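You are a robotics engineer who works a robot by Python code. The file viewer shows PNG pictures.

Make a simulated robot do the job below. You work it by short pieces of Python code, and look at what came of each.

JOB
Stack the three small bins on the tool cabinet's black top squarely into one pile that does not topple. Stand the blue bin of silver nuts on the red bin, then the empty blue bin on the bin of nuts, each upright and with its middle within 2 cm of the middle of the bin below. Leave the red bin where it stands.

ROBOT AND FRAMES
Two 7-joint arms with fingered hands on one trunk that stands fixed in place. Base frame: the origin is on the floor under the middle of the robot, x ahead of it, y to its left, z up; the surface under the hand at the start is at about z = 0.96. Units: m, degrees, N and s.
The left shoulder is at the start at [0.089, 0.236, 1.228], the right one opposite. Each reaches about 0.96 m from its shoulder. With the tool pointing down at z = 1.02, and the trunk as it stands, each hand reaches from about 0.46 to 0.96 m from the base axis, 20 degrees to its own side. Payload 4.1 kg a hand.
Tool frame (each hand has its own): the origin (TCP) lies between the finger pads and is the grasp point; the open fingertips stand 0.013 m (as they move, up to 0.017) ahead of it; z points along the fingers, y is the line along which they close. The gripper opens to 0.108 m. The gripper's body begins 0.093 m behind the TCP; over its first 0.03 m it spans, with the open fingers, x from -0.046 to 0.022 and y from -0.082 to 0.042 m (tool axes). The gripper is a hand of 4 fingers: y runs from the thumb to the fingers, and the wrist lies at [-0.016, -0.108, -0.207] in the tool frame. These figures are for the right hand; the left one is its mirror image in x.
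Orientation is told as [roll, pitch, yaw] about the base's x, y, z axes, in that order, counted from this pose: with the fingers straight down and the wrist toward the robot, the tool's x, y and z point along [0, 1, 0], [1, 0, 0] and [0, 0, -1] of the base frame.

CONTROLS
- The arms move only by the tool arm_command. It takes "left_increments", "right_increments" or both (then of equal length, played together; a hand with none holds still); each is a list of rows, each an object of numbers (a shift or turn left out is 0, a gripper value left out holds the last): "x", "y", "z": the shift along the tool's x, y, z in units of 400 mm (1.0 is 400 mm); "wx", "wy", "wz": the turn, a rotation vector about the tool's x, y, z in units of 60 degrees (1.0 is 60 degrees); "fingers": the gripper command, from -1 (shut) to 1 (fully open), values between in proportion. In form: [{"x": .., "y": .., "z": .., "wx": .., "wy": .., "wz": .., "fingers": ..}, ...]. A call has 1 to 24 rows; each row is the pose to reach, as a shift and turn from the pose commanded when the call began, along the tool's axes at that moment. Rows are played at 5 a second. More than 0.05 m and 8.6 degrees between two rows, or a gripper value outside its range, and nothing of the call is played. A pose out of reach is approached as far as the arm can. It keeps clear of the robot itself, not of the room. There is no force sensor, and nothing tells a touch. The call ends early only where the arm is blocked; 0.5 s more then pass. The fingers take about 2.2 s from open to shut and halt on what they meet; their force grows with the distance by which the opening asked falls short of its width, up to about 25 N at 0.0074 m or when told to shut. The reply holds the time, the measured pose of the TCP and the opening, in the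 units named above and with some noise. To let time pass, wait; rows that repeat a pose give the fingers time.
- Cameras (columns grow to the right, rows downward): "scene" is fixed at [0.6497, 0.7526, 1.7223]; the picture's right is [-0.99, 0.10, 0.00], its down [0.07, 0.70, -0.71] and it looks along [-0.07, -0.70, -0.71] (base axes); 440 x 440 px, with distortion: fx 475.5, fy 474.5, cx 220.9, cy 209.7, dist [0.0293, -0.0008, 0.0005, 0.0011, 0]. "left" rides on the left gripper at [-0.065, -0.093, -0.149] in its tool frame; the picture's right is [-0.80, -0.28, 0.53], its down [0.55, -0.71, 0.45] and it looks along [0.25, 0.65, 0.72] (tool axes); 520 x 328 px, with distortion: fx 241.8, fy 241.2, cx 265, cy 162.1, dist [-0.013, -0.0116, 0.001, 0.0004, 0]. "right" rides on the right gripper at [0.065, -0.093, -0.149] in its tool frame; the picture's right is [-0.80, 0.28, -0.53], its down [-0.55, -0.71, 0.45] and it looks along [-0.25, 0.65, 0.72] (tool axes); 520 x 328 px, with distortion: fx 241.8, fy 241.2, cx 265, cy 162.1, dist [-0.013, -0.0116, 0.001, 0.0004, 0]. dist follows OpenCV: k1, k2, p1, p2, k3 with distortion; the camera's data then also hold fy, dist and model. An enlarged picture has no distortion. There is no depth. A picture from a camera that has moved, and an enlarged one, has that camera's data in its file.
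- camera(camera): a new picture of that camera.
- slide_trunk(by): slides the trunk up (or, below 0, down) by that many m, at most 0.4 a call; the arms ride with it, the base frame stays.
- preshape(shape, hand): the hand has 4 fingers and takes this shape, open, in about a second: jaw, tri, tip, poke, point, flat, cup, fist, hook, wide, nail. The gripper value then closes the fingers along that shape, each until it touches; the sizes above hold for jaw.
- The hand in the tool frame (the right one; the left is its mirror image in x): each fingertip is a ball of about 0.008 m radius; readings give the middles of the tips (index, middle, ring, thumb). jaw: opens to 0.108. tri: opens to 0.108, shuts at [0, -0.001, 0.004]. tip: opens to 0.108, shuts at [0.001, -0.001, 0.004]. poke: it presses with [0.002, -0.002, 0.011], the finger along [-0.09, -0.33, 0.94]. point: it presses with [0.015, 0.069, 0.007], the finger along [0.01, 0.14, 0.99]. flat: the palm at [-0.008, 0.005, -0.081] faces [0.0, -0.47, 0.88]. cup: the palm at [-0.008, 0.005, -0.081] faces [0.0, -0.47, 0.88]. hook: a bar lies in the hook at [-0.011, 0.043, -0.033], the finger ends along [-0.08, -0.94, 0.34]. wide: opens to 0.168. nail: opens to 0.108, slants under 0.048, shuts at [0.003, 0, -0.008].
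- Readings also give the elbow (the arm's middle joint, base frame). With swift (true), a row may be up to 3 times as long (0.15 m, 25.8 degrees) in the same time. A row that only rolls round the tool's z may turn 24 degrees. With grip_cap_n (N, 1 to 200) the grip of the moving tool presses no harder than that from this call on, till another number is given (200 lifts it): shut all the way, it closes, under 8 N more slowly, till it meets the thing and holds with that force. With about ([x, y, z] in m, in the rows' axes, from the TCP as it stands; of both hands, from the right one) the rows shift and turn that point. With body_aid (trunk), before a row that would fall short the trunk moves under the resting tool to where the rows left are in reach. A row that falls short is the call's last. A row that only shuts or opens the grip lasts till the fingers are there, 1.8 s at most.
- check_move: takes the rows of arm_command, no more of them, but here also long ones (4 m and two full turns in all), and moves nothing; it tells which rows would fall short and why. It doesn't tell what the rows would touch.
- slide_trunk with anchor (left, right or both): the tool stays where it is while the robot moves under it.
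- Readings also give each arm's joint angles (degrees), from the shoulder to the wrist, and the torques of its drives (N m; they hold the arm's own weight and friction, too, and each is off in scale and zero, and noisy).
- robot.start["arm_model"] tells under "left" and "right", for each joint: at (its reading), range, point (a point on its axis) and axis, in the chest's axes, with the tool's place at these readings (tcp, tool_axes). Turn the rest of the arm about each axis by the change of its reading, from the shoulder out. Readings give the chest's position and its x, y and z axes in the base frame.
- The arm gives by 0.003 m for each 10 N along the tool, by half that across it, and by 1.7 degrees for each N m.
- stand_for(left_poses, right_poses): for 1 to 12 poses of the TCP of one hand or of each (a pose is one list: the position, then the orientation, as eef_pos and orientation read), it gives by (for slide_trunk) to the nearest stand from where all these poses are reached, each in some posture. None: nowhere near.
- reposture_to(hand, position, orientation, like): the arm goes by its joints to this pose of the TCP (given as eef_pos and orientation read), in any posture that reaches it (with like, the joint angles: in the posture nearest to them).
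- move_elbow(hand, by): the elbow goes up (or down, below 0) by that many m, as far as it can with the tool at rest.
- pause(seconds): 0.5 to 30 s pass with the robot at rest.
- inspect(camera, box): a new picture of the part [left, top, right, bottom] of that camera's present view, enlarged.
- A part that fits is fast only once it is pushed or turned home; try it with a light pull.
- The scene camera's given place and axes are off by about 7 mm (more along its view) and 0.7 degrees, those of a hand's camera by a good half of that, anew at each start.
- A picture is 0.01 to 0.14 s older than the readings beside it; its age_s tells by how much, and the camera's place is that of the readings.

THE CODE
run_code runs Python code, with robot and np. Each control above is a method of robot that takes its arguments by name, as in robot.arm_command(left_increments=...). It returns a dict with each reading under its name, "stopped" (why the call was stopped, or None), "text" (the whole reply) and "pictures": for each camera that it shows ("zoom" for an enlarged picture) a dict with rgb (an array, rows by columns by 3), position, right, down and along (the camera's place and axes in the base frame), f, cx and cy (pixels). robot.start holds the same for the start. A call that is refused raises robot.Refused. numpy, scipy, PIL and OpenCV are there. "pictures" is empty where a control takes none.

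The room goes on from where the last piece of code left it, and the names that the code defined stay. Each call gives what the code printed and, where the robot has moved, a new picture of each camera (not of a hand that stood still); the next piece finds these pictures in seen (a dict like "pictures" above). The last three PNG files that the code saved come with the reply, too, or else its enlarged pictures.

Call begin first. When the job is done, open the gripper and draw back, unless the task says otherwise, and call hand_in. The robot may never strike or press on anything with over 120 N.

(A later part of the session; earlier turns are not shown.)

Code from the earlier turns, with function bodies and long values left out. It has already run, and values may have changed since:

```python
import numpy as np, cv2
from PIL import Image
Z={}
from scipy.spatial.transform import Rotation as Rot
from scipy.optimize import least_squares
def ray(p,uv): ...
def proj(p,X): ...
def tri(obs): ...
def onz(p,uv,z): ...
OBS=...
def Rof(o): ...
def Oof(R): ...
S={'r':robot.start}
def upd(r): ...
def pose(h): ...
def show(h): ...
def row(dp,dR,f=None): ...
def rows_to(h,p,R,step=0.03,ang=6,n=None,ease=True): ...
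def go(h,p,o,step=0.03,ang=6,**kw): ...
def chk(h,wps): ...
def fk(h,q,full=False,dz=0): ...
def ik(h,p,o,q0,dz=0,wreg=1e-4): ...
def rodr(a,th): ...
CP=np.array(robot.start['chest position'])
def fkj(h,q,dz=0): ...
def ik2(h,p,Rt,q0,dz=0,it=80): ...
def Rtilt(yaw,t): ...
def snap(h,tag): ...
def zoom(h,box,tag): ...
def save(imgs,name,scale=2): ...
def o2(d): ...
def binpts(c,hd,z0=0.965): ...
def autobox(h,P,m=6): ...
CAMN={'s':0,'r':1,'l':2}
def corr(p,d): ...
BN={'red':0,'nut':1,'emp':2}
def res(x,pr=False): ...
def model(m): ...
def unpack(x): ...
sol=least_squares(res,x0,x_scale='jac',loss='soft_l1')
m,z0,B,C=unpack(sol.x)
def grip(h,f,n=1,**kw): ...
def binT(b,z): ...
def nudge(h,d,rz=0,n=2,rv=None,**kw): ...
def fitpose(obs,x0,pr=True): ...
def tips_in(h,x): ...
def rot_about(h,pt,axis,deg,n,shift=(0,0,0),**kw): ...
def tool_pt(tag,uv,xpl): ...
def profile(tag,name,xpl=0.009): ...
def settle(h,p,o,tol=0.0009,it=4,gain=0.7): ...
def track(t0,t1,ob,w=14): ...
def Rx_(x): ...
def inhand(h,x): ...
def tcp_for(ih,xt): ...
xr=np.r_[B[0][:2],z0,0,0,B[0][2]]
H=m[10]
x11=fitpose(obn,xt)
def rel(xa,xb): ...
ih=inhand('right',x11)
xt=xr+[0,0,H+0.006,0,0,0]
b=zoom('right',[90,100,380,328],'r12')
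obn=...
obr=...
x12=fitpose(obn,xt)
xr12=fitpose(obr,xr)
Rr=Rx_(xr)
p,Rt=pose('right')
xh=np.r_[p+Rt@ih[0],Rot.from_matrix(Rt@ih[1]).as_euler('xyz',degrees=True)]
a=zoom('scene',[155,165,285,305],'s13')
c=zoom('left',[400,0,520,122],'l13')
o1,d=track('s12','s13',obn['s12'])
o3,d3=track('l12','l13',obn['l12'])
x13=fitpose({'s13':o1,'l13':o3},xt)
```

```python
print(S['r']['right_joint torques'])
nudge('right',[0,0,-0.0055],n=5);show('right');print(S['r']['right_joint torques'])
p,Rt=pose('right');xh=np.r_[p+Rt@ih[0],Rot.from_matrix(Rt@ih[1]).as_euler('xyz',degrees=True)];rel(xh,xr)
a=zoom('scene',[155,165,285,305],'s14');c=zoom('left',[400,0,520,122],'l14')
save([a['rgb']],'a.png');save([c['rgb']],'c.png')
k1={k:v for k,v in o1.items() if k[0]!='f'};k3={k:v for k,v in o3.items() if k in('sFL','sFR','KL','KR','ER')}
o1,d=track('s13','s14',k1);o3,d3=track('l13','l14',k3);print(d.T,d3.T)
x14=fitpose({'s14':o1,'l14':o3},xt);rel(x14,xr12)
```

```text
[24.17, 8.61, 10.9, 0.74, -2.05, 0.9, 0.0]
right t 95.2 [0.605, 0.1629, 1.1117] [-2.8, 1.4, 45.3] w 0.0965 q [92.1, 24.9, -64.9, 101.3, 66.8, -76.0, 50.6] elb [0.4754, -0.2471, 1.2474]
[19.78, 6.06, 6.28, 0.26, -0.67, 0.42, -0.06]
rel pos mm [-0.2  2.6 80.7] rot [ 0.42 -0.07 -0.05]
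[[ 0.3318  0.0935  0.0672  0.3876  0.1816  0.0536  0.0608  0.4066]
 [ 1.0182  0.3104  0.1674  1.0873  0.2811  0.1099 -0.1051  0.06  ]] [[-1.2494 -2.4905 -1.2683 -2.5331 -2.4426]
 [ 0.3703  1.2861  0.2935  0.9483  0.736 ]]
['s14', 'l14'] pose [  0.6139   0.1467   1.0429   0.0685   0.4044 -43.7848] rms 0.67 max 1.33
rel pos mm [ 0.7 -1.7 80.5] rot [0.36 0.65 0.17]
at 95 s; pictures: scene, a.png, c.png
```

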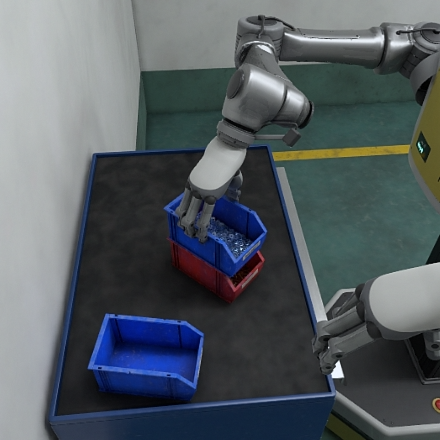

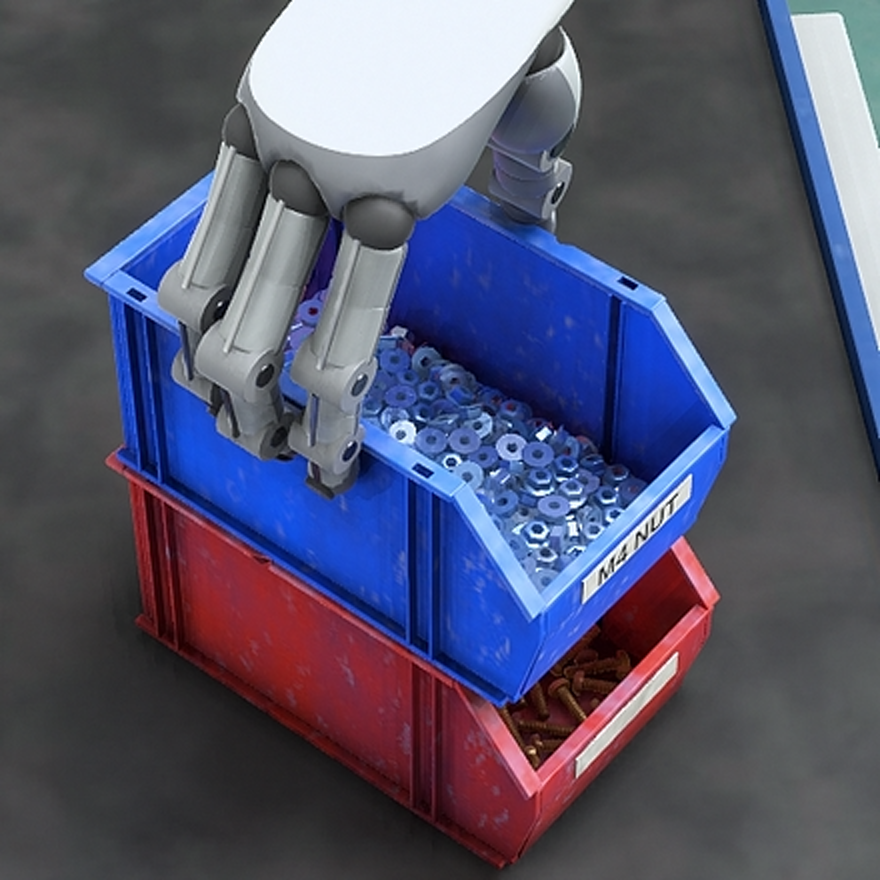

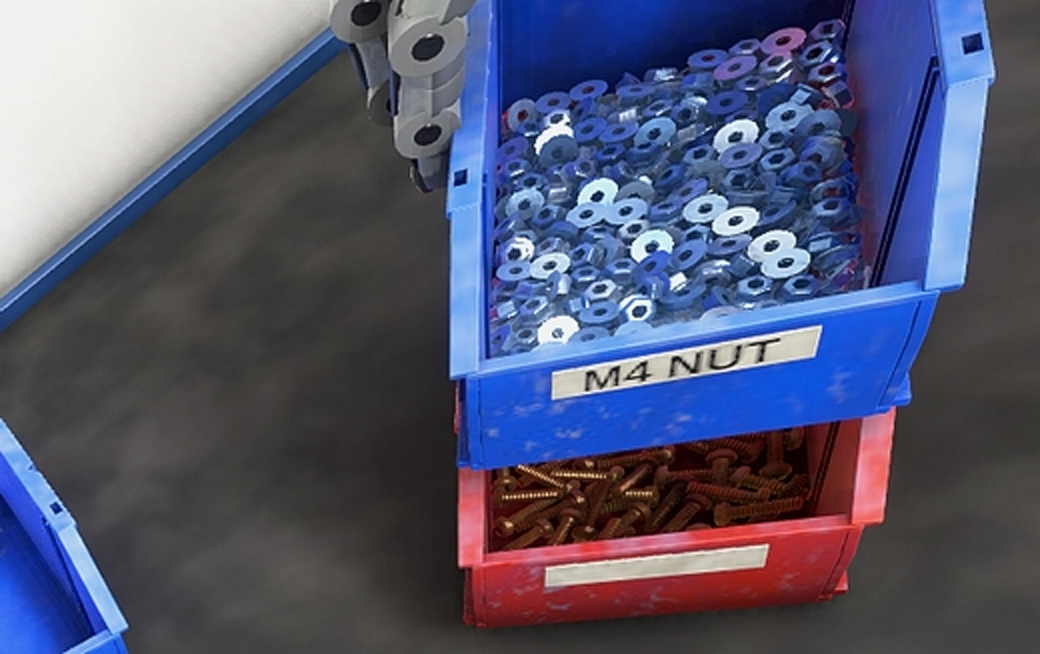

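```python
r=upd(robot.arm_command(right_increments=[dict(fingers=f) for f in [0.1,0.15,0.2,0.25,0.3,0.4,0.55]]));show('right');print(r['right_fingertips'])
a=zoom('scene',[155,165,285,305],'s15');c=zoom('left',[400,0,520,122],'l15')
```

```text
right t 98.5 [0.607, 0.1624, 1.1073] [-2.7, 1.5, 45.4] w 0.1312 q [91.8, 24.9, -65.2, 101.3, 66.5, -75.9, 50.6] elb [0.4737, -0.2483, 1.2462]
[[0.0093, 0.0717, -0.0027], [-0.0099, 0.0721, -0.002], [-0.0273, 0.0731, -0.0073], [-0.0093, -0.0725, -0.0042]]
at 99 s; pictures: scene, right, 136_zoom.png, 137_zoom.png
```

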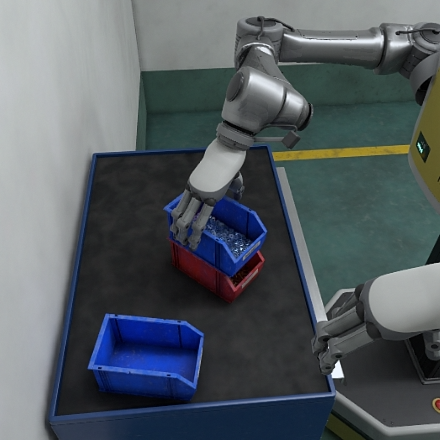

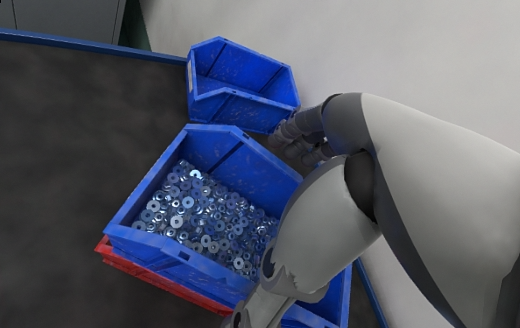

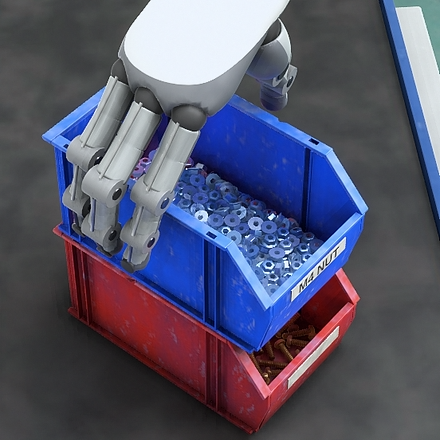

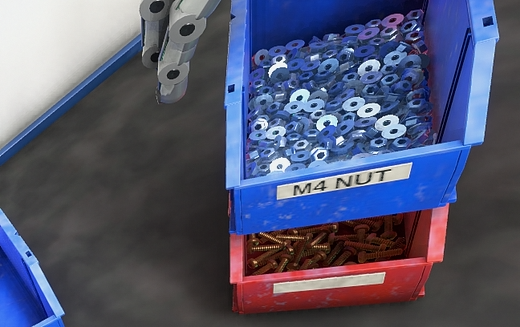

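```python
p,Rt=pose('right');go('right',p+[0,0,0.09],Rt,step=0.015)
go('right',[0.63,0.07,1.26],[0,0,46]);show('right')
xs=np.r_[B[0][:2],z0+H+0.002,0,0,B[0][2]]
a=zoom('right',autobox('right',binpts((0.605,0.158),-44,1.045)),'r16')
b=zoom('right',autobox('right',binpts((0.732,0.361),-11)),'r16e')
go('right',[0.74,-0.14,1.26],[0,0,85]);show('right')
c=zoom('scene',[155,165,285,305],'s16')
save([a['rgb']],'a.png');save([b['rgb']],'b.png');save([c['rgb']],'c.png')
```

```text
right t 102.9 [0.6273, 0.0695, 1.2602] [-0.2, 0.4, 45.9] w 0.1312 q [99.2, 36.9, -52.5, 96.7, 84.6, -82.6, 37.5] elb [0.4567, -0.311, 1.3179]
right t 106.3 [0.7406, -0.1384, 1.2609] [-0.3, -0.2, 84.9] w 0.1312 q [96.0, 39.2, -39.2, 52.9, 105.1, -99.5, -40.6] elb [0.451, -0.3365, 1.3066]
at 106 s; pictures: scene, right, a.png, b.png, c.png
```

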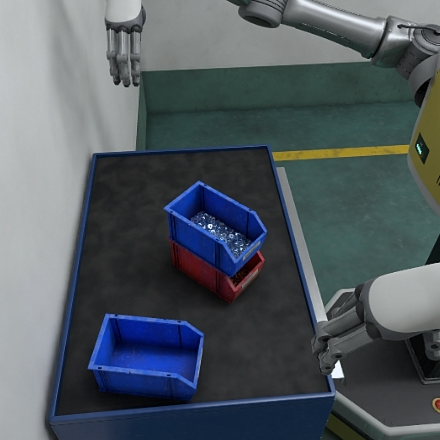

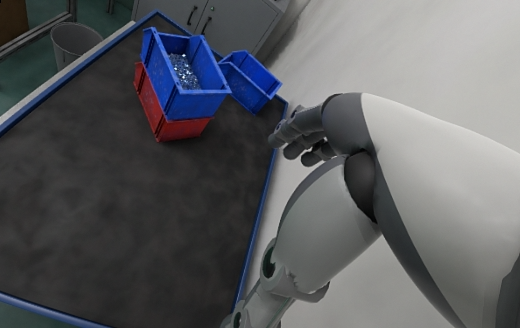

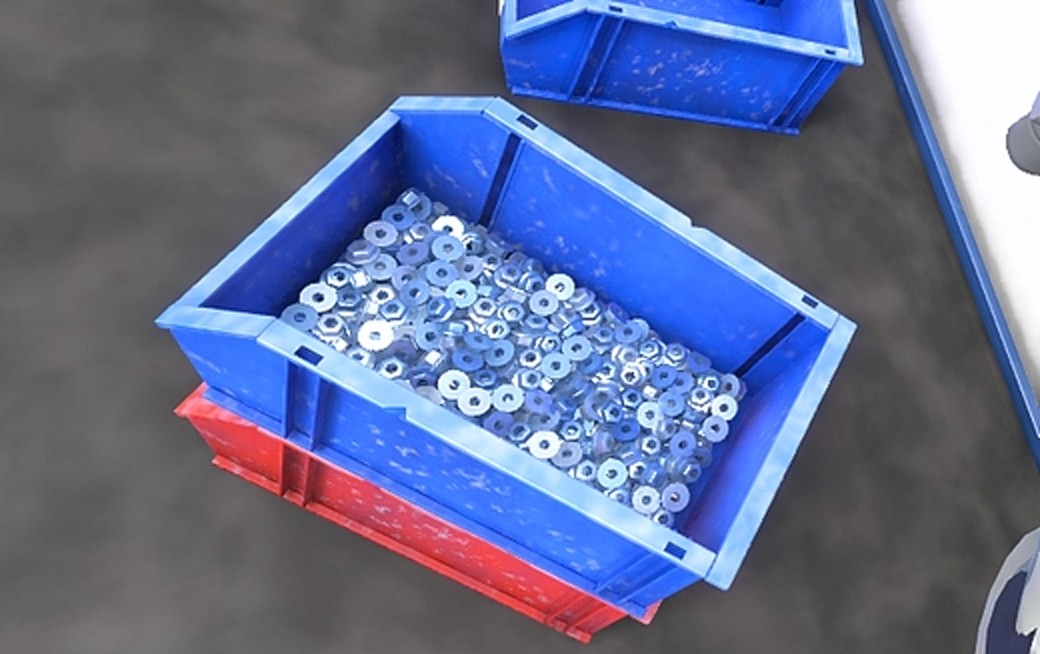

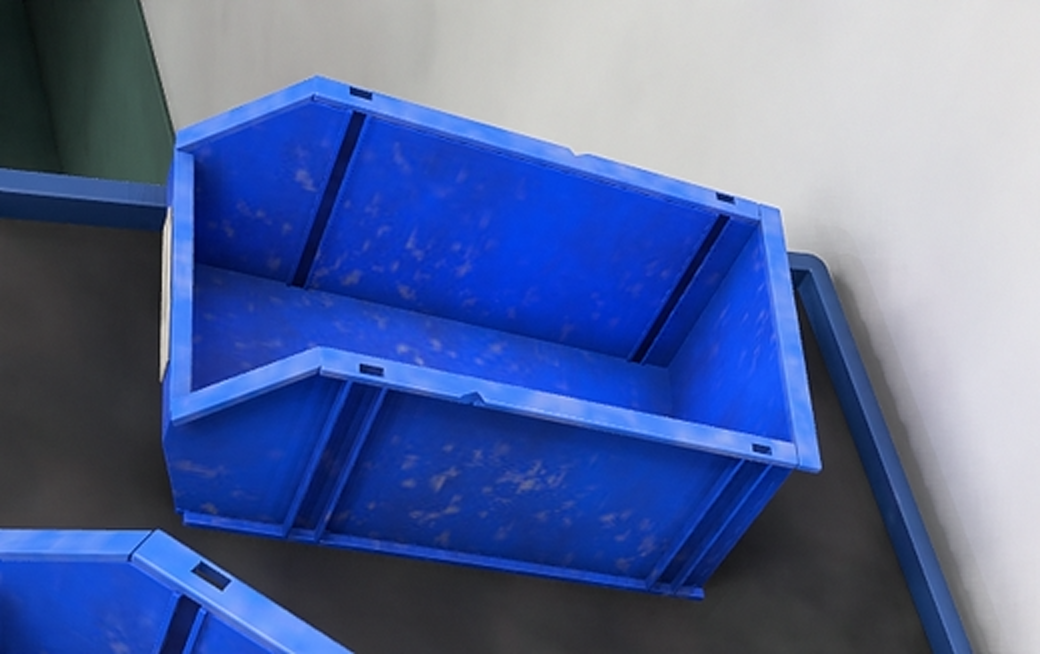

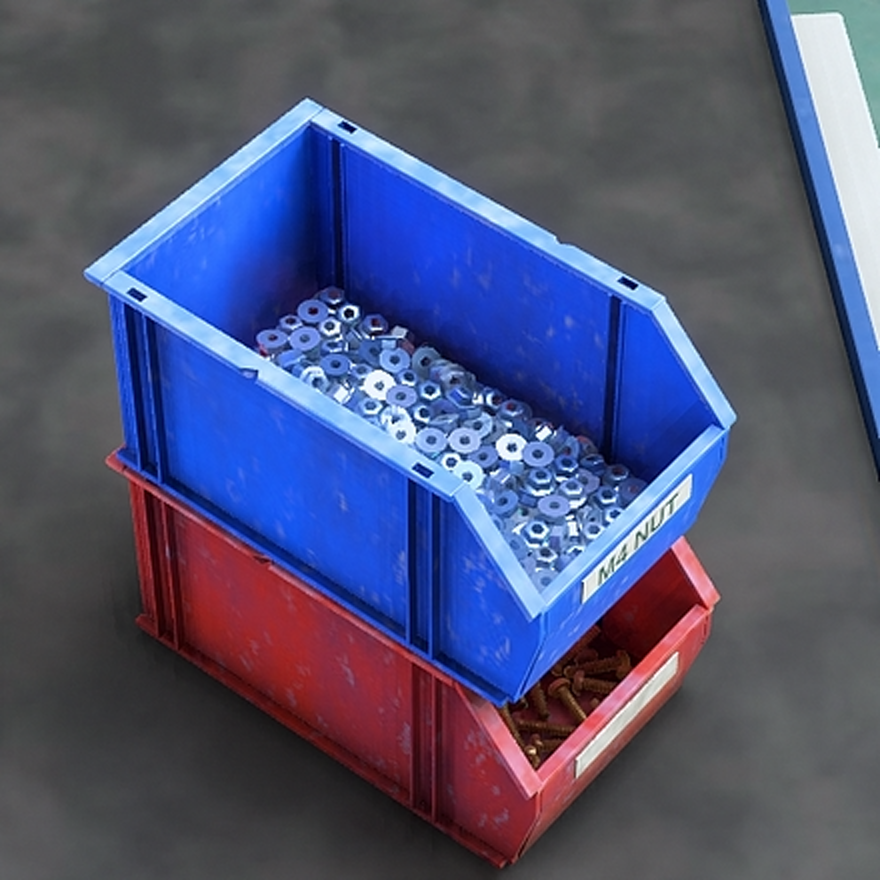

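```python
ob={'r16':o2(dict(sFL=(527,122),sBL=(810,300),sFR=(309,356),sBR=(675,550),BL=(857,326),BR=(726,590),KL=(498,97),KR=(258,339),EL=(399,97),ER=(156,321))),
's16':o2(dict(sBL=(137,294),sBR=(347,127),sFL=(423,469),sFR=(628,283),BL=(84,273),BR=(307,98),KL=(454,495),KR=(665,297),EL=(532,617),ER=(736,419),fBL=(115,456),fFL=(499,707)))}
OBN=ob
x16=fitpose(ob,xs);rel(x16,xr)
Z['s_emp']['cam']='scene';Z['l_emp']['cam']='left'
obe={'r16e':o2(dict(sFL=(361,93),sBL=(725,198),sFR=(371,370),sBR=(761,449),BL=(779,209),BR=(820,470),KL=(317,75),KR=(321,369),EL=(177,134),ER=(173,419),fFR=(184,525),fBR=(703,599))),'s_emp':OBS['s_emp'],'l_emp':OBS['l_emp']}
xe=fitpose(obe,np.r_[B[2][:2],z0,0,0,B[2][2]])
ge=xe[:3]+Rx_(xe)@[-0.016,0,0.067];gs=x16[:3]+Rx_(x16)@[-0.016,0,0.067+0.08];print(ge,gs)
for dz in [0.1,0.05,0,-0.1]:
  for tilt in [0,5,8,11]:
    for sd in [[84,55,-100,45,-25,85,62],[70,56,-40,64,112,-92,-88]]:
        q=sd;out=[]
        for p,y in [(ge,-101),(ge+[0,0,.2],-101),(gs+[0,0,.06],-134),(gs,-134)]:
            q,e,mg,pt=ik2('left',np.array(p),Rtilt(y,tilt),q,dz,it=40);out.append((q,e,mg,pt[3]))
        if max(o[1] for o in out)<0.002: print(dz,tilt,'marg',[round(o[2]) for o in out],out[0][0].round(0),out[1][0].round(0),out[3][0].round(0),out[0][3].round(2))
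```

```text
['r16', 's16'] pose [  0.6149   0.1495   1.045    0.4895   0.2966 -44.0769] rms 0.49 max 1.36
rel pos mm [ 0.2  0.6 80.6] rot [ 0.49  0.3  -0.28]
['r16e', 's_emp', 'l_emp'] pose [  0.7422   0.3598   0.9654   0.2213   0.1445 -11.2701] rms 0.56 max 1.29
[0.7266 0.3626 1.0325] [0.6031 0.1592 1.1921]
0.1 0 marg [14, 9, 26, 31] [  77.   42. -124.   16.   -5.   93.   56.] [  93.   47. -130.   15.   -3.  106.   65.] [ 100.   53. -109.   71.  -27.   84.   68.] [0.44 0.4  1.28]
0.1 0 marg [22, 11, 20, 25] [ 71.  45. -56.  39. 115. -93. -94.] [  91.   51.  -70.   35.  129. -104.  -88.] [ 89.  54. -72.  86. 136. -90. -82.] [0.43 0.42 1.29]
0.1 5 marg [28, 19, 29, 34] [  76.   50. -105.   30.  -22.   83.   58.] [  93.   55. -111.   30.  -19.   96.   67.] [  98.   56. -104.   75.  -29.   81.   67.] [0.42 0.44 1.3 ]
0.1 5 marg [27, 18, 23, 28] [ 66.  50. -52.  51. 113. -88. -92.] [ 87.  57. -64.  48. 127. -97. -85.] [ 86.  57. -67.  90. 134. -87. -83.] [0.4  0.45 1.27]
0.1 8 marg [34, 23, 31, 36] [  75.   53. -102.   36.  -24.   78.   58.] [  92.   58. -106.   35.  -23.   92.   67.] [  96.   58. -101.   77.  -31.   79.   67.] [0.41 0.45 1.3 ]
0.1 8 marg [30, 20, 24, 29] [ 64.  52. -50.  56. 112. -85. -92.] [ 84.  59. -60.  54. 125. -95. -84.] [ 84.  58. -64.  92. 132. -86. -83.] [0.39 0.46 1.27]
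0.1 11 marg [39, 27, 33, 38] [ 74.  56. -99.  41. -25.  74.  57.] [  92.   61. -102.   40.  -25.   88.   67.] [ 95.  60. -98.  79. -32.  77.  66.] [0.4  0.47 1.31]
0.1 11 marg [33, 23, 26, 31] [ 61.  54. -47.  60. 112. -82. -91.] [ 81.  61. -55.  59. 123. -92. -84.] [ 81.  59. -61.  94. 131. -84. -83.] [0.38 0.48 1.26]
code6:22: RuntimeWarning: divide by zero encountered in scalar divide
  dq*=min(1,0.3/np.abs(dq).max())
0.05 0 marg [20, 3, 16, 22] [ 74.  49. -58.  43. 118. -95. -91.] [  96.   45.  -64.   22.  121. -112.  -91.] [ 94.  55. -71.  83. 139. -93. -81.] [0.42 0.43 1.26]
0.05 5 marg [30, 13, 25, 31] [  80.   53. -104.   33.  -23.   85.   62.] [  97.   52. -118.   23.  -13.  102.   67.] [ 104.   57. -106.   73.  -26.   84.   68.] [0.41 0.44 1.28]
0.05 5 marg [25, 13, 20, 25] [ 70.  53. -53.  53. 116. -90. -89.] [  94.   55.  -69.   41.  130. -102.  -86.] [ 91.  57. -67.  87. 137. -90. -81.] [0.4  0.46 1.25]
0.05 8 marg [35, 18, 27, 33] [  79.   56. -102.   39.  -25.   80.   61.] [  97.   56. -110.   30.  -20.   97.   68.] [ 102.   59. -103.   75.  -27.   82.   67.] [0.4  0.46 1.28]
0.05 8 marg [28, 17, 21, 26] [ 67.  55. -51.  58. 115. -87. -88.] [ 91.  58. -64.  48. 128. -98. -85.] [ 89.  58. -64.  90. 136. -89. -82.] [0.39 0.47 1.25]
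0.05 11 marg [39, 22, 29, 35] [  78.   58. -100.   43.  -26.   76.   60.] [  96.   60. -105.   36.  -23.   93.   68.] [ 100.   60. -100.   77.  -29.   80.   67.] [0.39 0.47 1.29]
0.05 11 marg [30, 19, 23, 28] [ 65.  56. -48.  62. 114. -85. -88.] [ 88.  61. -60.  54. 126. -96. -84.] [ 86.  60. -61.  92. 135. -87. -82.] [0.38 0.48 1.24]
0 5 marg [23, 6, 15, 21] [ 75.  55. -55.  54. 119. -92. -87.] [ 100.   50.  -70.   28.  129. -109.  -89.] [ 96.  57. -67.  84. 141. -94. -80.] [0.4  0.46 1.23]
0 8 marg [32, 10, 23, 29] [  83.   58. -102.   39.  -25.   83.   64.] [ 101.   52. -123.   20.   -9.  105.   66.] [ 108.   59. -107.   73.  -23.   86.   67.] [0.4  0.46 1.26]
0 8 marg [25, 12, 17, 23] [ 72.  57. -52.  58. 118. -90. -86.] [  99.   55.  -70.   39.  131. -103.  -87.] [ 94.  59. -64.  86. 139. -92. -81.] [0.39 0.47 1.22]
0 11 marg [36, 16, 25, 31] [  83.   60. -100.   44.  -26.   79.   63.] [ 101.   57. -112.   28.  -18.   99.   68.] [ 106.   60. -104.   75.  -24.   84.   67.] [0.39 0.47 1.26]
0 11 marg [28, 15, 19, 24] [ 69.  58. -49.  63. 116. -87. -86.] [  96.   59.  -65.   46.  129. -100.  -85.] [ 91.  60. -61.  88. 138. -91. -81.] [0.38 0.49 1.22]
at 106 s; pictures: none, as the robot has not moved
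```

```python
upd(robot.slide_trunk(by=0.1));show('left');show('right');print(S['r']['chest position'])
DZ=S['r']['chest position'][2]-CP[2]
ql=np.array(S['r']['left_joint angles'])
pt_=np.array([0.58,0.42,1.31]);Rt_=Rtilt(-101,6)
for sd in [[84,55,-100,45,-25,85,62],[70,56,-40,64,112,-92,-88]]:
    q,e,mg,pts=ik2('left',pt_,Rt_,sd,DZ,it=60);print(q.round(0),e,mg)
    for s in np.linspace(0,1,9):
        P,R,J,pts=fkj('left',ql+(q-ql)*s,DZ);print('  ',P.round(2),'elb',pts[3].round(2),'wr',pts[5].round(2),'z',R[:,2].round(2))
print(Oof(Rt_))
```

```text
left t 108.2 [0.449, 0.5002, 1.3403] [-0.3, 0.0, -4.9] w 0.1076 q [14.2, 89.4, 33.5, 98.1, -88.2, 99.7, -172.3] elb [0.1257, 0.618, 1.3094]
right t 108.2 [0.7395, -0.1377, 1.3598] [-0.3, -0.2, 84.7] w 0.1312 q [96.3, 39.8, -41.1, 53.4, 106.6, -98.6, -40.6] elb [0.4471, -0.3364, 1.4128]
[0.0053, 0.0023, 1.2882]
[ 105.   84. -105.   65.  -30.   94.   78.] 6.206335383118183e-16 20.640068797557703
   [0.44 0.5  1.34] elb [0.13 0.62 1.31] wr [0.34 0.52 1.55] z [ 0. -0. -1.]
   [0.47 0.45 1.33] elb [0.16 0.61 1.31] wr [0.39 0.52 1.53] z [-0.11 -0.43 -0.9 ]
   [0.5  0.4  1.33] elb [0.18 0.61 1.32] wr [0.44 0.52 1.52] z [-0.09 -0.74 -0.67]
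   [0.54 0.38 1.33] elb [0.21 0.6  1.33] wr [0.48 0.51 1.51] z [ 0.07 -0.88 -0.46]
   [0.57 0.37 1.32] elb [0.23 0.59 1.35] wr [0.52 0.5  1.5 ] z [ 0.32 -0.86 -0.4 ]
   [0.6  0.37 1.3 ] elb [0.25 0.58 1.37] wr [0.55 0.5  1.49] z [ 0.52 -0.69 -0.49]
   [0.6  0.38 1.29] elb [0.26 0.57 1.4 ] wr [0.58 0.5  1.49] z [ 0.57 -0.43 -0.7 ]
   [0.6  0.4  1.29] elb [0.27 0.55 1.42] wr [0.59 0.51 1.5 ] z [ 0.41 -0.17 -0.89]
   [0.58 0.42 1.31] elb [0.27 0.54 1.45] wr [0.6  0.53 1.52] z [ 0.1  -0.02 -0.99]
[ 88.  84. -60.  80. 138. -98. -73.] 1.2412670766236366e-16 16.526647040058563
   [0.44 0.5  1.34] elb [0.13 0.62 1.31] wr [0.34 0.52 1.55] z [ 0. -0. -1.]
   [0.47 0.37 1.44] elb [0.15 0.62 1.31] wr [0.35 0.53 1.56] z [ 0.11 -0.62 -0.78]
   [0.48 0.34 1.6 ] elb [0.17 0.61 1.32] wr [0.38 0.55 1.58] z [ 0.01 -0.99 -0.14]
   [0.52 0.41 1.73] elb [0.2  0.6  1.33] wr [0.41 0.56 1.58] z [-0.01 -0.8   0.59]
   [0.62 0.53 1.75] elb [0.22 0.6  1.34] wr [0.46 0.58 1.58] z [ 0.26 -0.22  0.94]
   [0.72 0.61 1.64] elb [0.23 0.59 1.36] wr [0.5  0.58 1.57] z [0.68 0.31 0.66]
   [0.77 0.59 1.48] elb [0.25 0.58 1.37] wr [0.55 0.57 1.55] z [ 0.89  0.45 -0.04]
   [0.71 0.5  1.34] elb [0.26 0.57 1.4 ] wr [0.58 0.55 1.53] z [ 0.66  0.24 -0.71]
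   [0.58 0.42 1.31] elb [0.27 0.56 1.42] wr [0.6  0.53 1.52] z [ 0.1  -0.02 -0.99]
[   6.   -0. -101.]
at 108 s; pictures: scene, right, left
```

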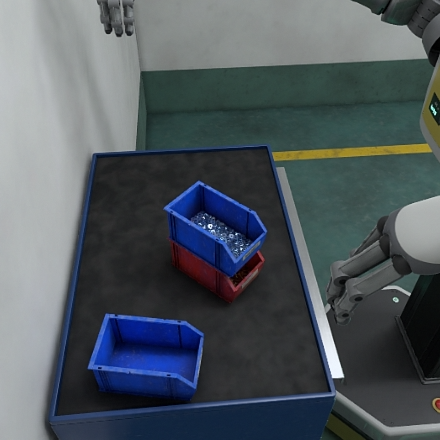

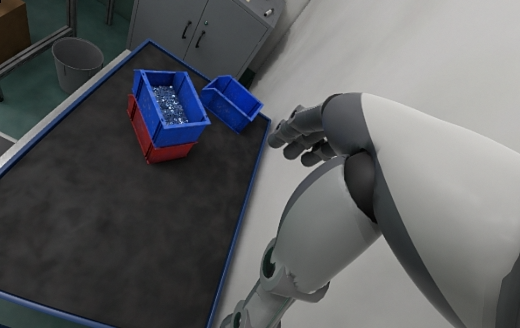

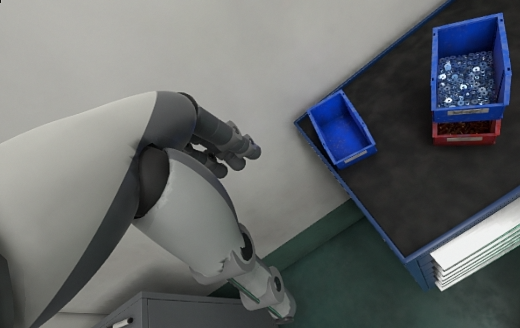

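```python
a=zoom('left',[405,5,520,150],'l17')
upd(robot.reposture_to(hand='left',position=[0.58,0.42,1.31],orientation=[6,0,-101],like=[105,84,-105,65,-30,94,78]));show('left')
upd(robot.preshape(shape='wide',hand='left'));grip('left',0.6);show('left')
chk('left',[([0.72,0.363,1.16],[6,0,-101]),(ge,[6,0,-101.3]),(ge+[0,0,0.1],[6,0,-101.3]),([0.69,0.33,1.23],[6,0,-108]),(gs+[0,0,0.04],[6,0,-134]),(gs,[6,0,-134]),(gs+[0,0,0.1],[6,0,-134])])
save([a['rgb']],'a.png')
```

```text
left t 112.7 [0.5799, 0.4205, 1.3108] [6.1, -0.2, -100.8] w 0.1076 q [101.9, 84.8, -98.3, 66.7, -32.2, 94.9, 80.4] elb [0.2638, 0.5495, 1.4465]
0.6 0.1346 [[-0.0089, 0.0745, -0.0036], [0.0098, 0.0753, -0.0036], [0.0277, 0.0758, -0.0082], [0.0095, -0.0738, -0.0042]]
left t 115.4 [0.5796, 0.4205, 1.3095] [6.1, -0.1, -100.9] w 0.1346 q [101.8, 84.9, -98.2, 66.9, -32.2, 94.8, 80.3] elb [0.2597, 0.552, 1.4431]
every row is in reach
left fingertips at the last pose, as now bent (base frame): [[0.544, 0.111, 1.295], [0.558, 0.098, 1.297], [0.57, 0.086, 1.303], [0.661, 0.206, 1.297]]
at 115 s; pictures: scene, left, a.png
```

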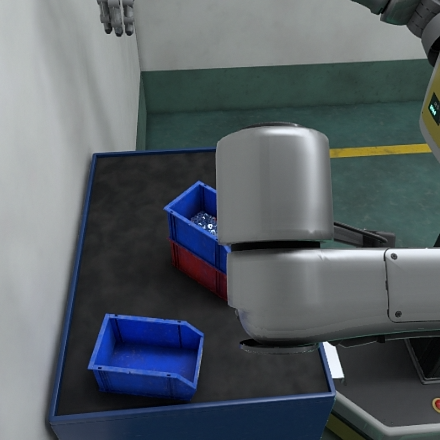

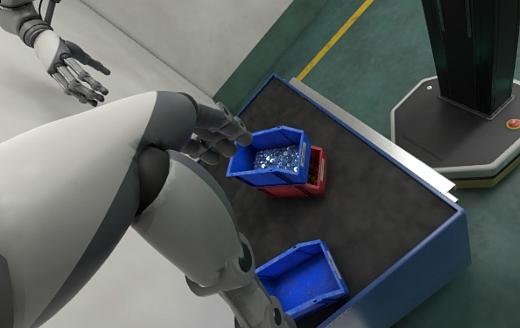

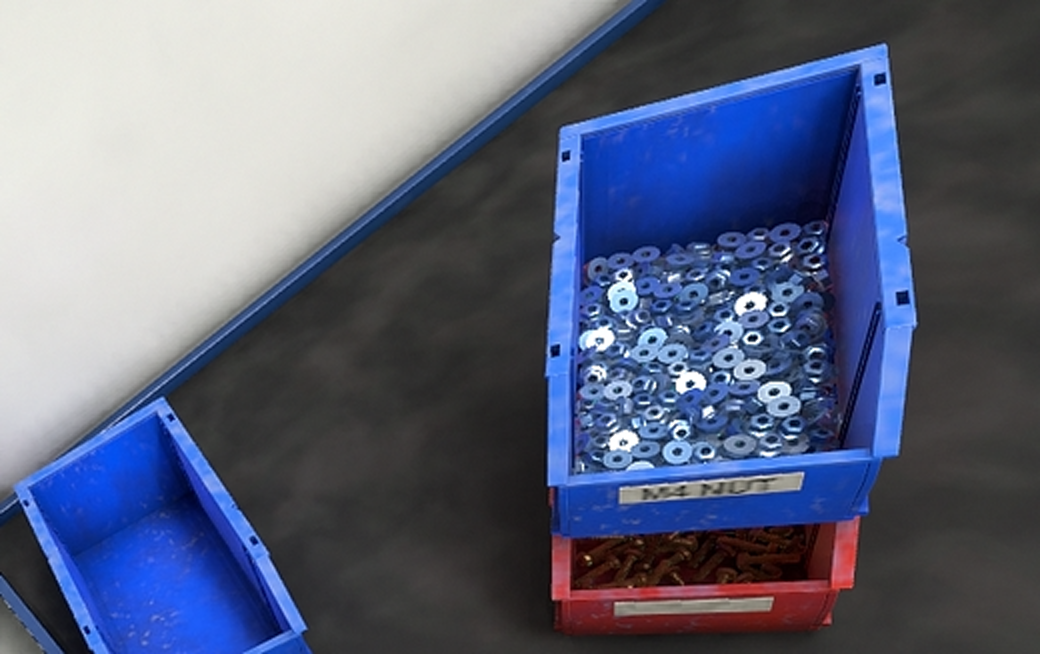

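```python
go('left',[0.70,0.375,1.17],[6,0,-101]);show('left')
a=zoom('left',autobox('left',binpts((0.732,0.361),-11)),'l18e');b=zoom('left',autobox('left',np.vstack([binpts((0.605,0.158),-44),binpts((0.605,0.158),-44,1.045)])),'l18s')
save([a['rgb']],'a.png');save([b['rgb']],'b.png')
```

```text
left t 117.9 [0.7002, 0.3724, 1.1706] [5.8, 0.1, -101.0] w 0.1344 q [89.6, 64.5, -101.4, 47.4, -27.8, 87.1, 70.1] elb [0.3739, 0.4886, 1.3762]
at 118 s; pictures: scene, left, a.png, b.png
```

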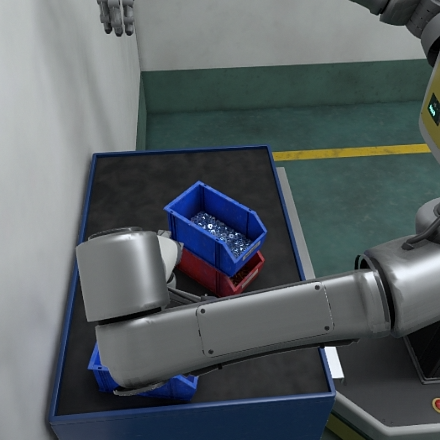

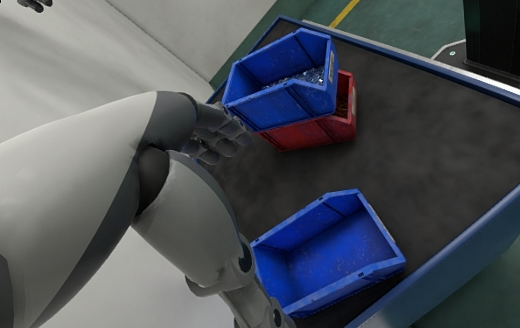

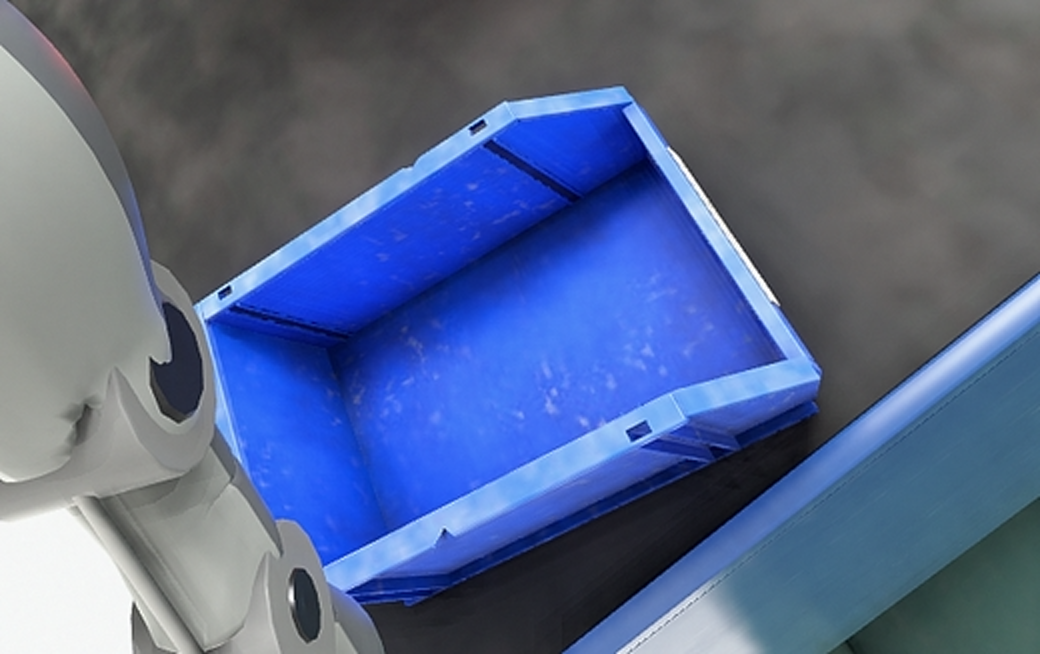

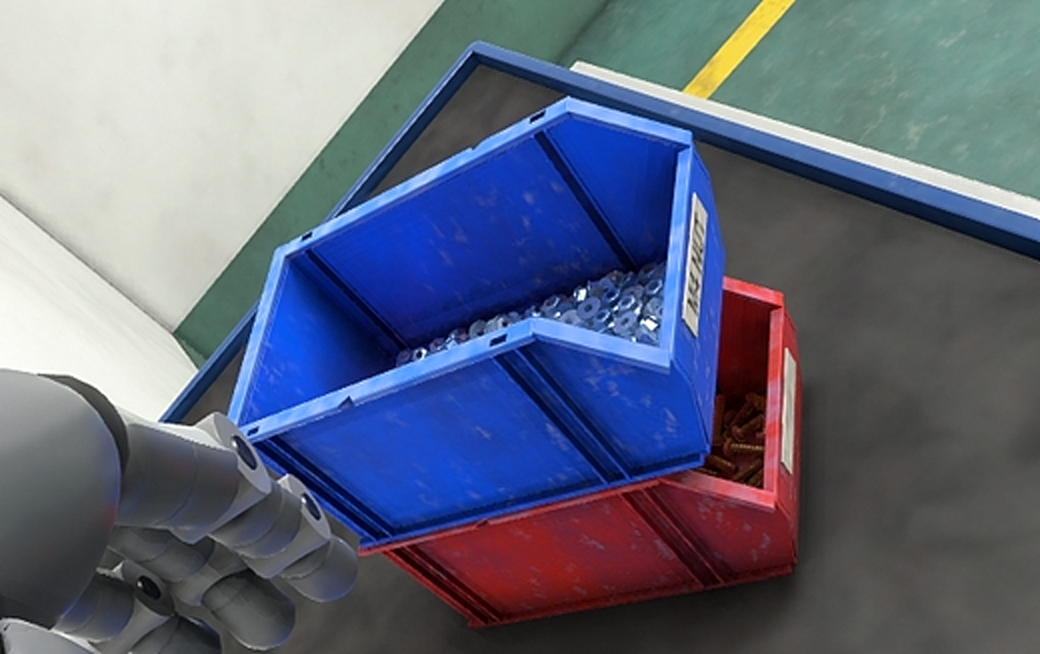

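```python
def add(tag,src,d,two=True): Z[tag]=Z[src];OBS[tag]=o2(d) if two else d
add('l17_stk','l17',dict(sBL=(566,156),sBR=(880,78),sFL=(555,351),sFR=(903,297),BL=(561,127),BR=(886,43),KL=(545,375),KR=(916,323),EL=(546,484),ER=(898,454)))
add('l17_red','l17',dict(EL=(553,598),ER=(853,585)))
add('l17_emp','l17',dict(sBL=(28,502),sBR=(170,417),sFR=(255,541),sFL=(88,630),BL=(15,487),BR=(163,397)))
add('l18_emp','l18e',dict(sFR=(478,126),sBR=(226,292),sFL=(638,431),KR=(505,101),KL=(687,417),ER=(624,86),EL=(820,375),fFL=(819,413)))
add('l18_stk','l18s',dict(sFR=(538,117),sBR=(306,237),sFL=(498,340),sBL=(252,431),KR=(567,96),KL=(534,333),ER=(690,131),EL=(669,366),BR=(277,248),fFL=(704,465)))
add('l18_red','l18s',dict(ER=(782,293),EL=(774,505),fFL=(792,573),fBL=(471,628)))
add('r16_stk','r16',OBN['r16'],False);add('s16_stk','s16',OBN['s16'],False);add('r16_emp','r16e',obe['r16e'],False)
add('r16_red','r16',dict(ER=(174,411),fFR=(212,462),fBR=(586,643)))
BN['stk']=3
def unpack(x): return x[:12],x[12],np.r_[x[13:22],x[40:43]].reshape(4,3),x[22:40].reshape(3,6)
def res(x,pr=False):
    m,z0,B,C=unpack(x);M=model(m);out=[]
    for tag,ob in OBS.items():
        i=BN[tag.split('_')[1]];b=B[i];p=corr(Z[tag],C[CAMN[tag[0]]])
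        R=Rot.from_euler('z',b[2],degrees=True).as_matrix()
        X=np.array([R@M[k]+[b[0],b[1],z0+(x[43] if i==3 else 0)] for k in ob])
        dist=np.linalg.norm(X-p['position'],axis=1)[:,None]
        e=(proj(p,X)-np.array(list(ob.values())))/p['f']*dist*1000
        if pr:print(tag,np.abs(e).max().round(2),e.mean(0).round(2))
        out.append(e.ravel()/0.6)
    out.append((C/np.array([[.007]*3+[.012]*3,[.004]*3+[.007]*3,[.004]*3+[.007]*3])).ravel())
    return np.concatenate(out)
sol2=least_squares(res,np.r_[sol.x,x16[:2],x16[5],0.08],x_scale='jac',loss='soft_l1');res(sol2.x,True)
m,z0,B,C=unpack(sol2.x);M=model(m);H=m[10];DS=sol2.x[43];print(m,z0,DS);print(B);print(C)
xe=np.r_[B[2][:2],z0,0,0,B[2][2]];xs=np.r_[B[3][:2],z0+DS,0,0,B[3][2]];xr=np.r_[B[0][:2],z0,0,0,B[0][2]];rel(xs,xr)
ge=xe[:3]+Rx_(xe)@[-0.016,0,H-0.011];oe=[6,0,xe[5]-90];print(ge,oe)
go('left',ge+[0,0,0.035],oe,step=0.02);show('left')
```

```text
s_red 0.75 [-0.08  0.08]
l_red 1.48 [ 0.52 -0.77]
s_nut 1.88 [-0.07 -0.13]
r_nut 0.79 [-0.22  0.09]
s_emp 0.81 [-0.04  0.17]
l_emp 1.77 [ 0.63 -0.87]
r2_nut 0.84 [-0.04  0.36]
r2_red 1.23 [-0.09  0.22]
s2_red 0.92 [ 0.09 -0.02]
r3_red 0.91 [-0.09 -0.48]
r4_nut 1.08 [ 0.16 -0.08]
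r4_red 2.2 [ 0.21 -0.33]
l17_stk 1.69 [-0.08  0.4 ]
l17_red 1.04 [-0.01  0.56]
l17_emp 1.25 [0.09 0.42]
l18_emp 1.59 [ 0.14 -0.  ]
l18_stk 1.42 [-0.45  0.06]
l18_red 1.48 [-0.08 -0.35]
r16_stk 1.35 [-0.14  0.09]
s16_stk 1.0 [ 0.02 -0.14]
r16_emp 1.46 [ 0.01 -0.04]
r16_red 0.87 [0.26 0.75]
[ 0.0536  0.0469  0.072   0.0493 -0.0652 -0.0936  0.0467  0.0685 -0.0838  0.0486  0.0787  0.0487] 0.949791659447977 0.08106457017741249
[[  0.614    0.1502 -43.9073]
 [  0.7855  -0.0941   2.5884]
 [  0.7434   0.3609 -11.456 ]
 [  0.6145   0.1494 -44.1782]]
[[-0.0004  0.0047 -0.0047  0.002  -0.0084 -0.0102]
 [-0.0008  0.0021  0.0152 -0.0084  0.0054 -0.0036]
 [ 0.0082  0.0047  0.0106  0.0001  0.0015 -0.    ]]
rel pos mm [ 0.9 -0.3 81.1] rot [ 0.    0.   -0.27]
[0.7277 0.3641 1.0175] [6, 0, np.float64(-101.45596132347794)]
left t 120.9 [0.729, 0.3658, 1.0524] [6.2, 0.1, -101.4] w 0.1344 q [79.0, 55.3, -100.6, 37.0, -26.3, 83.1, 61.8] elb [0.4021, 0.4539, 1.3069]
at 121 s; pictures: scene, left
```

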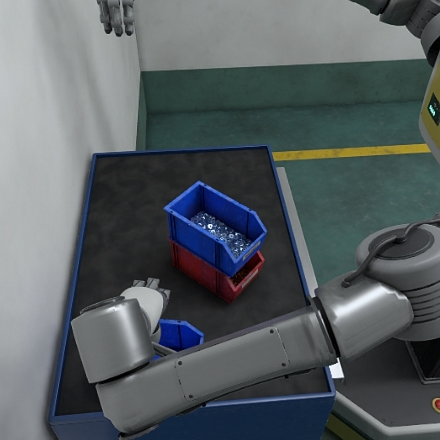

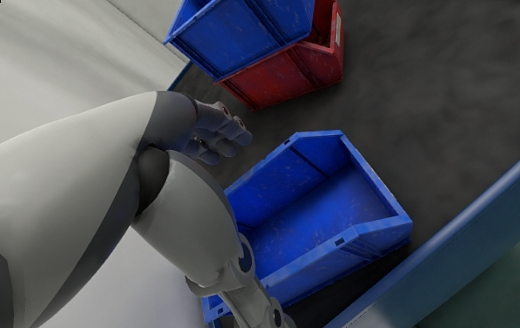

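```python
def res2(x):
    r=res(x);n=len(r)-18;d=r[:n];d=np.sign(d)*np.sqrt(2*(np.sqrt(1+d*d)-1))
    return np.r_[d,r[n:]*2,(x[12]-0.964)/0.0003]
sol2=least_squares(res2,np.r_[sol.x,x16[:2],x16[5],0.08],x_scale='jac');res(sol2.x,True)
m,z0,B,C=unpack(sol2.x);M=model(m);H=m[10];DS=sol2.x[43];print(m,z0,DS);print(B);print(C)
xe=np.r_[B[2][:2],z0,0,0,B[2][2]];xs=np.r_[B[3][:2],z0+DS,0,0,B[3][2]];xr=np.r_[B[0][:2],z0,0,0,B[0][2]];rel(xs,xr)
ge=xe[:3]+Rx_(xe)@[-0.016,0,H-0.011];oe=[6,0,xe[5]-90];print(ge,oe)
a=zoom('left',[180,90,420,328],'l19')
def overlay(tag,name,bins=(),hand=None):
    ci={'scene':0,'right':1,'left':2}[Z[tag]['cam']];p=corr(Z[tag],C[ci]);im=cv2.resize(np.asarray(p['rgb']),None,fx=2,fy=2,interpolation=cv2.INTER_CUBIC)
    for x in bins:
        for k in M:
            uv=(proj(p,Rx_(x)@M[k]+x[:3])[0]+.5)*2-.5;cv2.drawMarker(im,tuple(int(round(c)) for c in uv),(255,255,0),cv2.MARKER_CROSS,9,1)
    if hand:
        t,Rt=pose(hand)
        for tp in S['r'][hand+'_fingertips']:
            X=Rt@tp+t;uv=(proj(p,X)[0]+.5)*2-.5;rr=0.008*p['f']*2/((X-p['position'])@p['along']);cv2.circle(im,tuple(int(round(c)) for c in uv),int(rr),(0,255,0),1)
    Image.fromarray(im).save(name)
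overlay('l19','a.png',[xe],'left')
```

```text
s_red 0.75 [-0.06  0.07]
l_red 1.85 [ 0.88 -1.13]
s_nut 1.79 [-0.12 -0.09]
r_nut 0.94 [-0.11  0.53]
s_emp 0.84 [-0.13  0.25]
l_emp 2.04 [ 0.82 -1.15]
r2_nut 0.96 [-0.03  0.49]
r2_red 1.33 [-0.15  0.26]
s2_red 0.93 [ 0.14 -0.03]
r3_red 1.08 [-0.13 -0.65]
r4_nut 1.38 [ 0.38 -0.27]
r4_red 2.08 [ 0.45 -0.39]
l17_stk 1.52 [-0.04  0.35]
l17_red 0.86 [0.04 0.42]
l17_emp 1.25 [0.09 0.37]
l18_emp 1.49 [0.03 0.04]
l18_stk 1.47 [-0.52  0.17]
l18_red 1.22 [-0.36 -0.22]
r16_stk 1.26 [-0.2   0.03]
s16_stk 0.96 [ 0.06 -0.22]
r16_emp 1.35 [-0.12  0.  ]
r16_red 0.96 [0.12 0.84]
[ 0.0536  0.0469  0.072   0.0494 -0.0653 -0.0937  0.0465  0.0684 -0.0839  0.0486  0.0786  0.0487] 0.9637560434384146 0.0810471594215506
[[  0.6137   0.1506 -43.9142]
 [  0.7852  -0.0941   2.6172]
 [  0.7432   0.3614 -11.4795]
 [  0.6142   0.1497 -44.2215]]
[[-0.0003 -0.0036 -0.0147  0.0032 -0.0081 -0.0097]
 [ 0.0062 -0.0038  0.005  -0.0077  0.0058 -0.0027]
 [-0.0001 -0.0001  0.0006  0.0015  0.0026 -0.0004]]
rel pos mm [ 0.9 -0.3 81. ] rot [ 0.    0.   -0.31]
[0.7275 0.3646 1.0313] [6, 0, np.float64(-101.47950621975318)]
at 121 s; pictures: a.png
```

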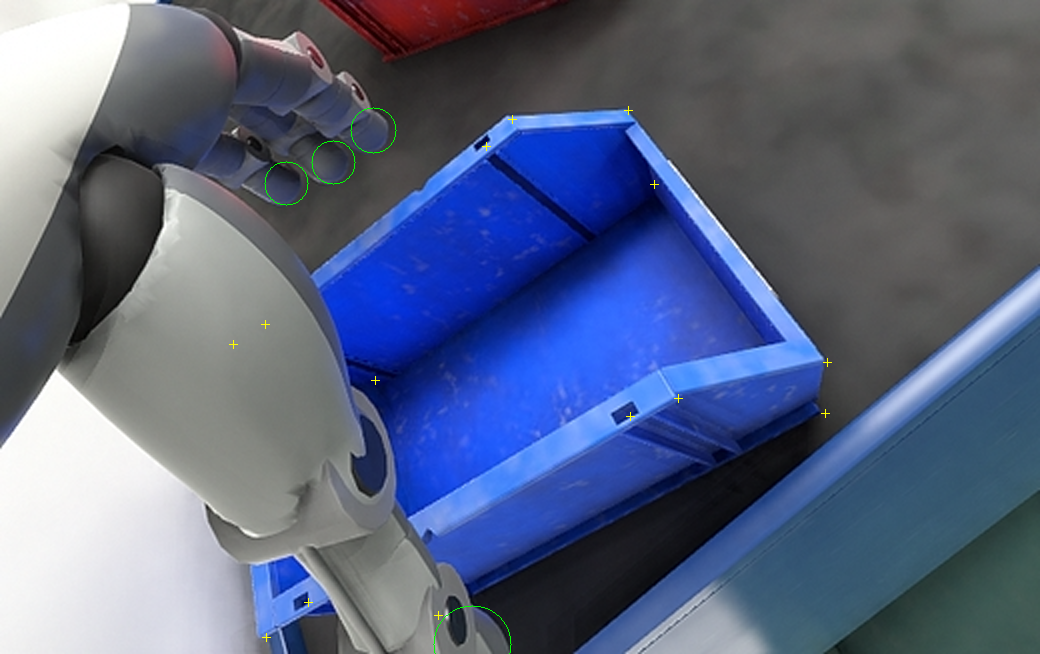

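```python
x19=fitpose({'l19':o2(dict(sFR=(483,144),sFL=(624,412),sBL=(303,600),KR=(508,116),KL=(673,397),ER=(624,110),EL=(822,361),BL=(261,636),fFL=(819,414)))},xe);rel(x19,xe)
xe2=np.r_[x19[:3],0,0,x19[5]]
ge=x19[:3]+Rx_(x19)@[-0.016,0,H-0.011];oe=[6,0,x19[5]-90];print(ge,oe)
go('left',ge,oe,step=0.008);settle('left',ge,oe)
grip('left',0.32);print(tips_in('left',x19))
a=zoom('left',[160,90,430,328],'l20');overlay('l20','a.png',[x19],'left')
b=zoom('right',autobox('right',binpts((0.732,0.361),-11),14),'r20');save([b['rgb']],'b.png')
```

```text
['l19'] pose [  0.744    0.3605   0.9648   0.0415  -0.2757 -11.5133] rms 0.29 max 0.64
rel pos mm [ 1.  -0.7  1. ] rot [ 0.04 -0.28 -0.03]
[0.728  0.3638 1.0323] [6, 0, np.float64(-101.51332442876571)]
left t 122.8 [0.7276, 0.3635, 1.0326] [6.1, -0.1, -101.6] w 0.1344 q [77.9, 54.6, -101.2, 36.9, -25.5, 82.0, 60.9] elb [0.4033, 0.454, 1.2917]
0.32 0.1056 [[-0.0095, 0.0645, 0.003], [0.0101, 0.0615, 0.0035], [0.0269, 0.0643, -0.0011], [0.007, -0.0598, 0.0023]]
[[-0.0257 -0.065   0.0645]
 [-0.0061 -0.062   0.066 ]
 [ 0.0101 -0.0648  0.0723]
 [-0.0092  0.0593  0.0666]]
at 125 s; pictures: scene, left, a.png, b.png
```

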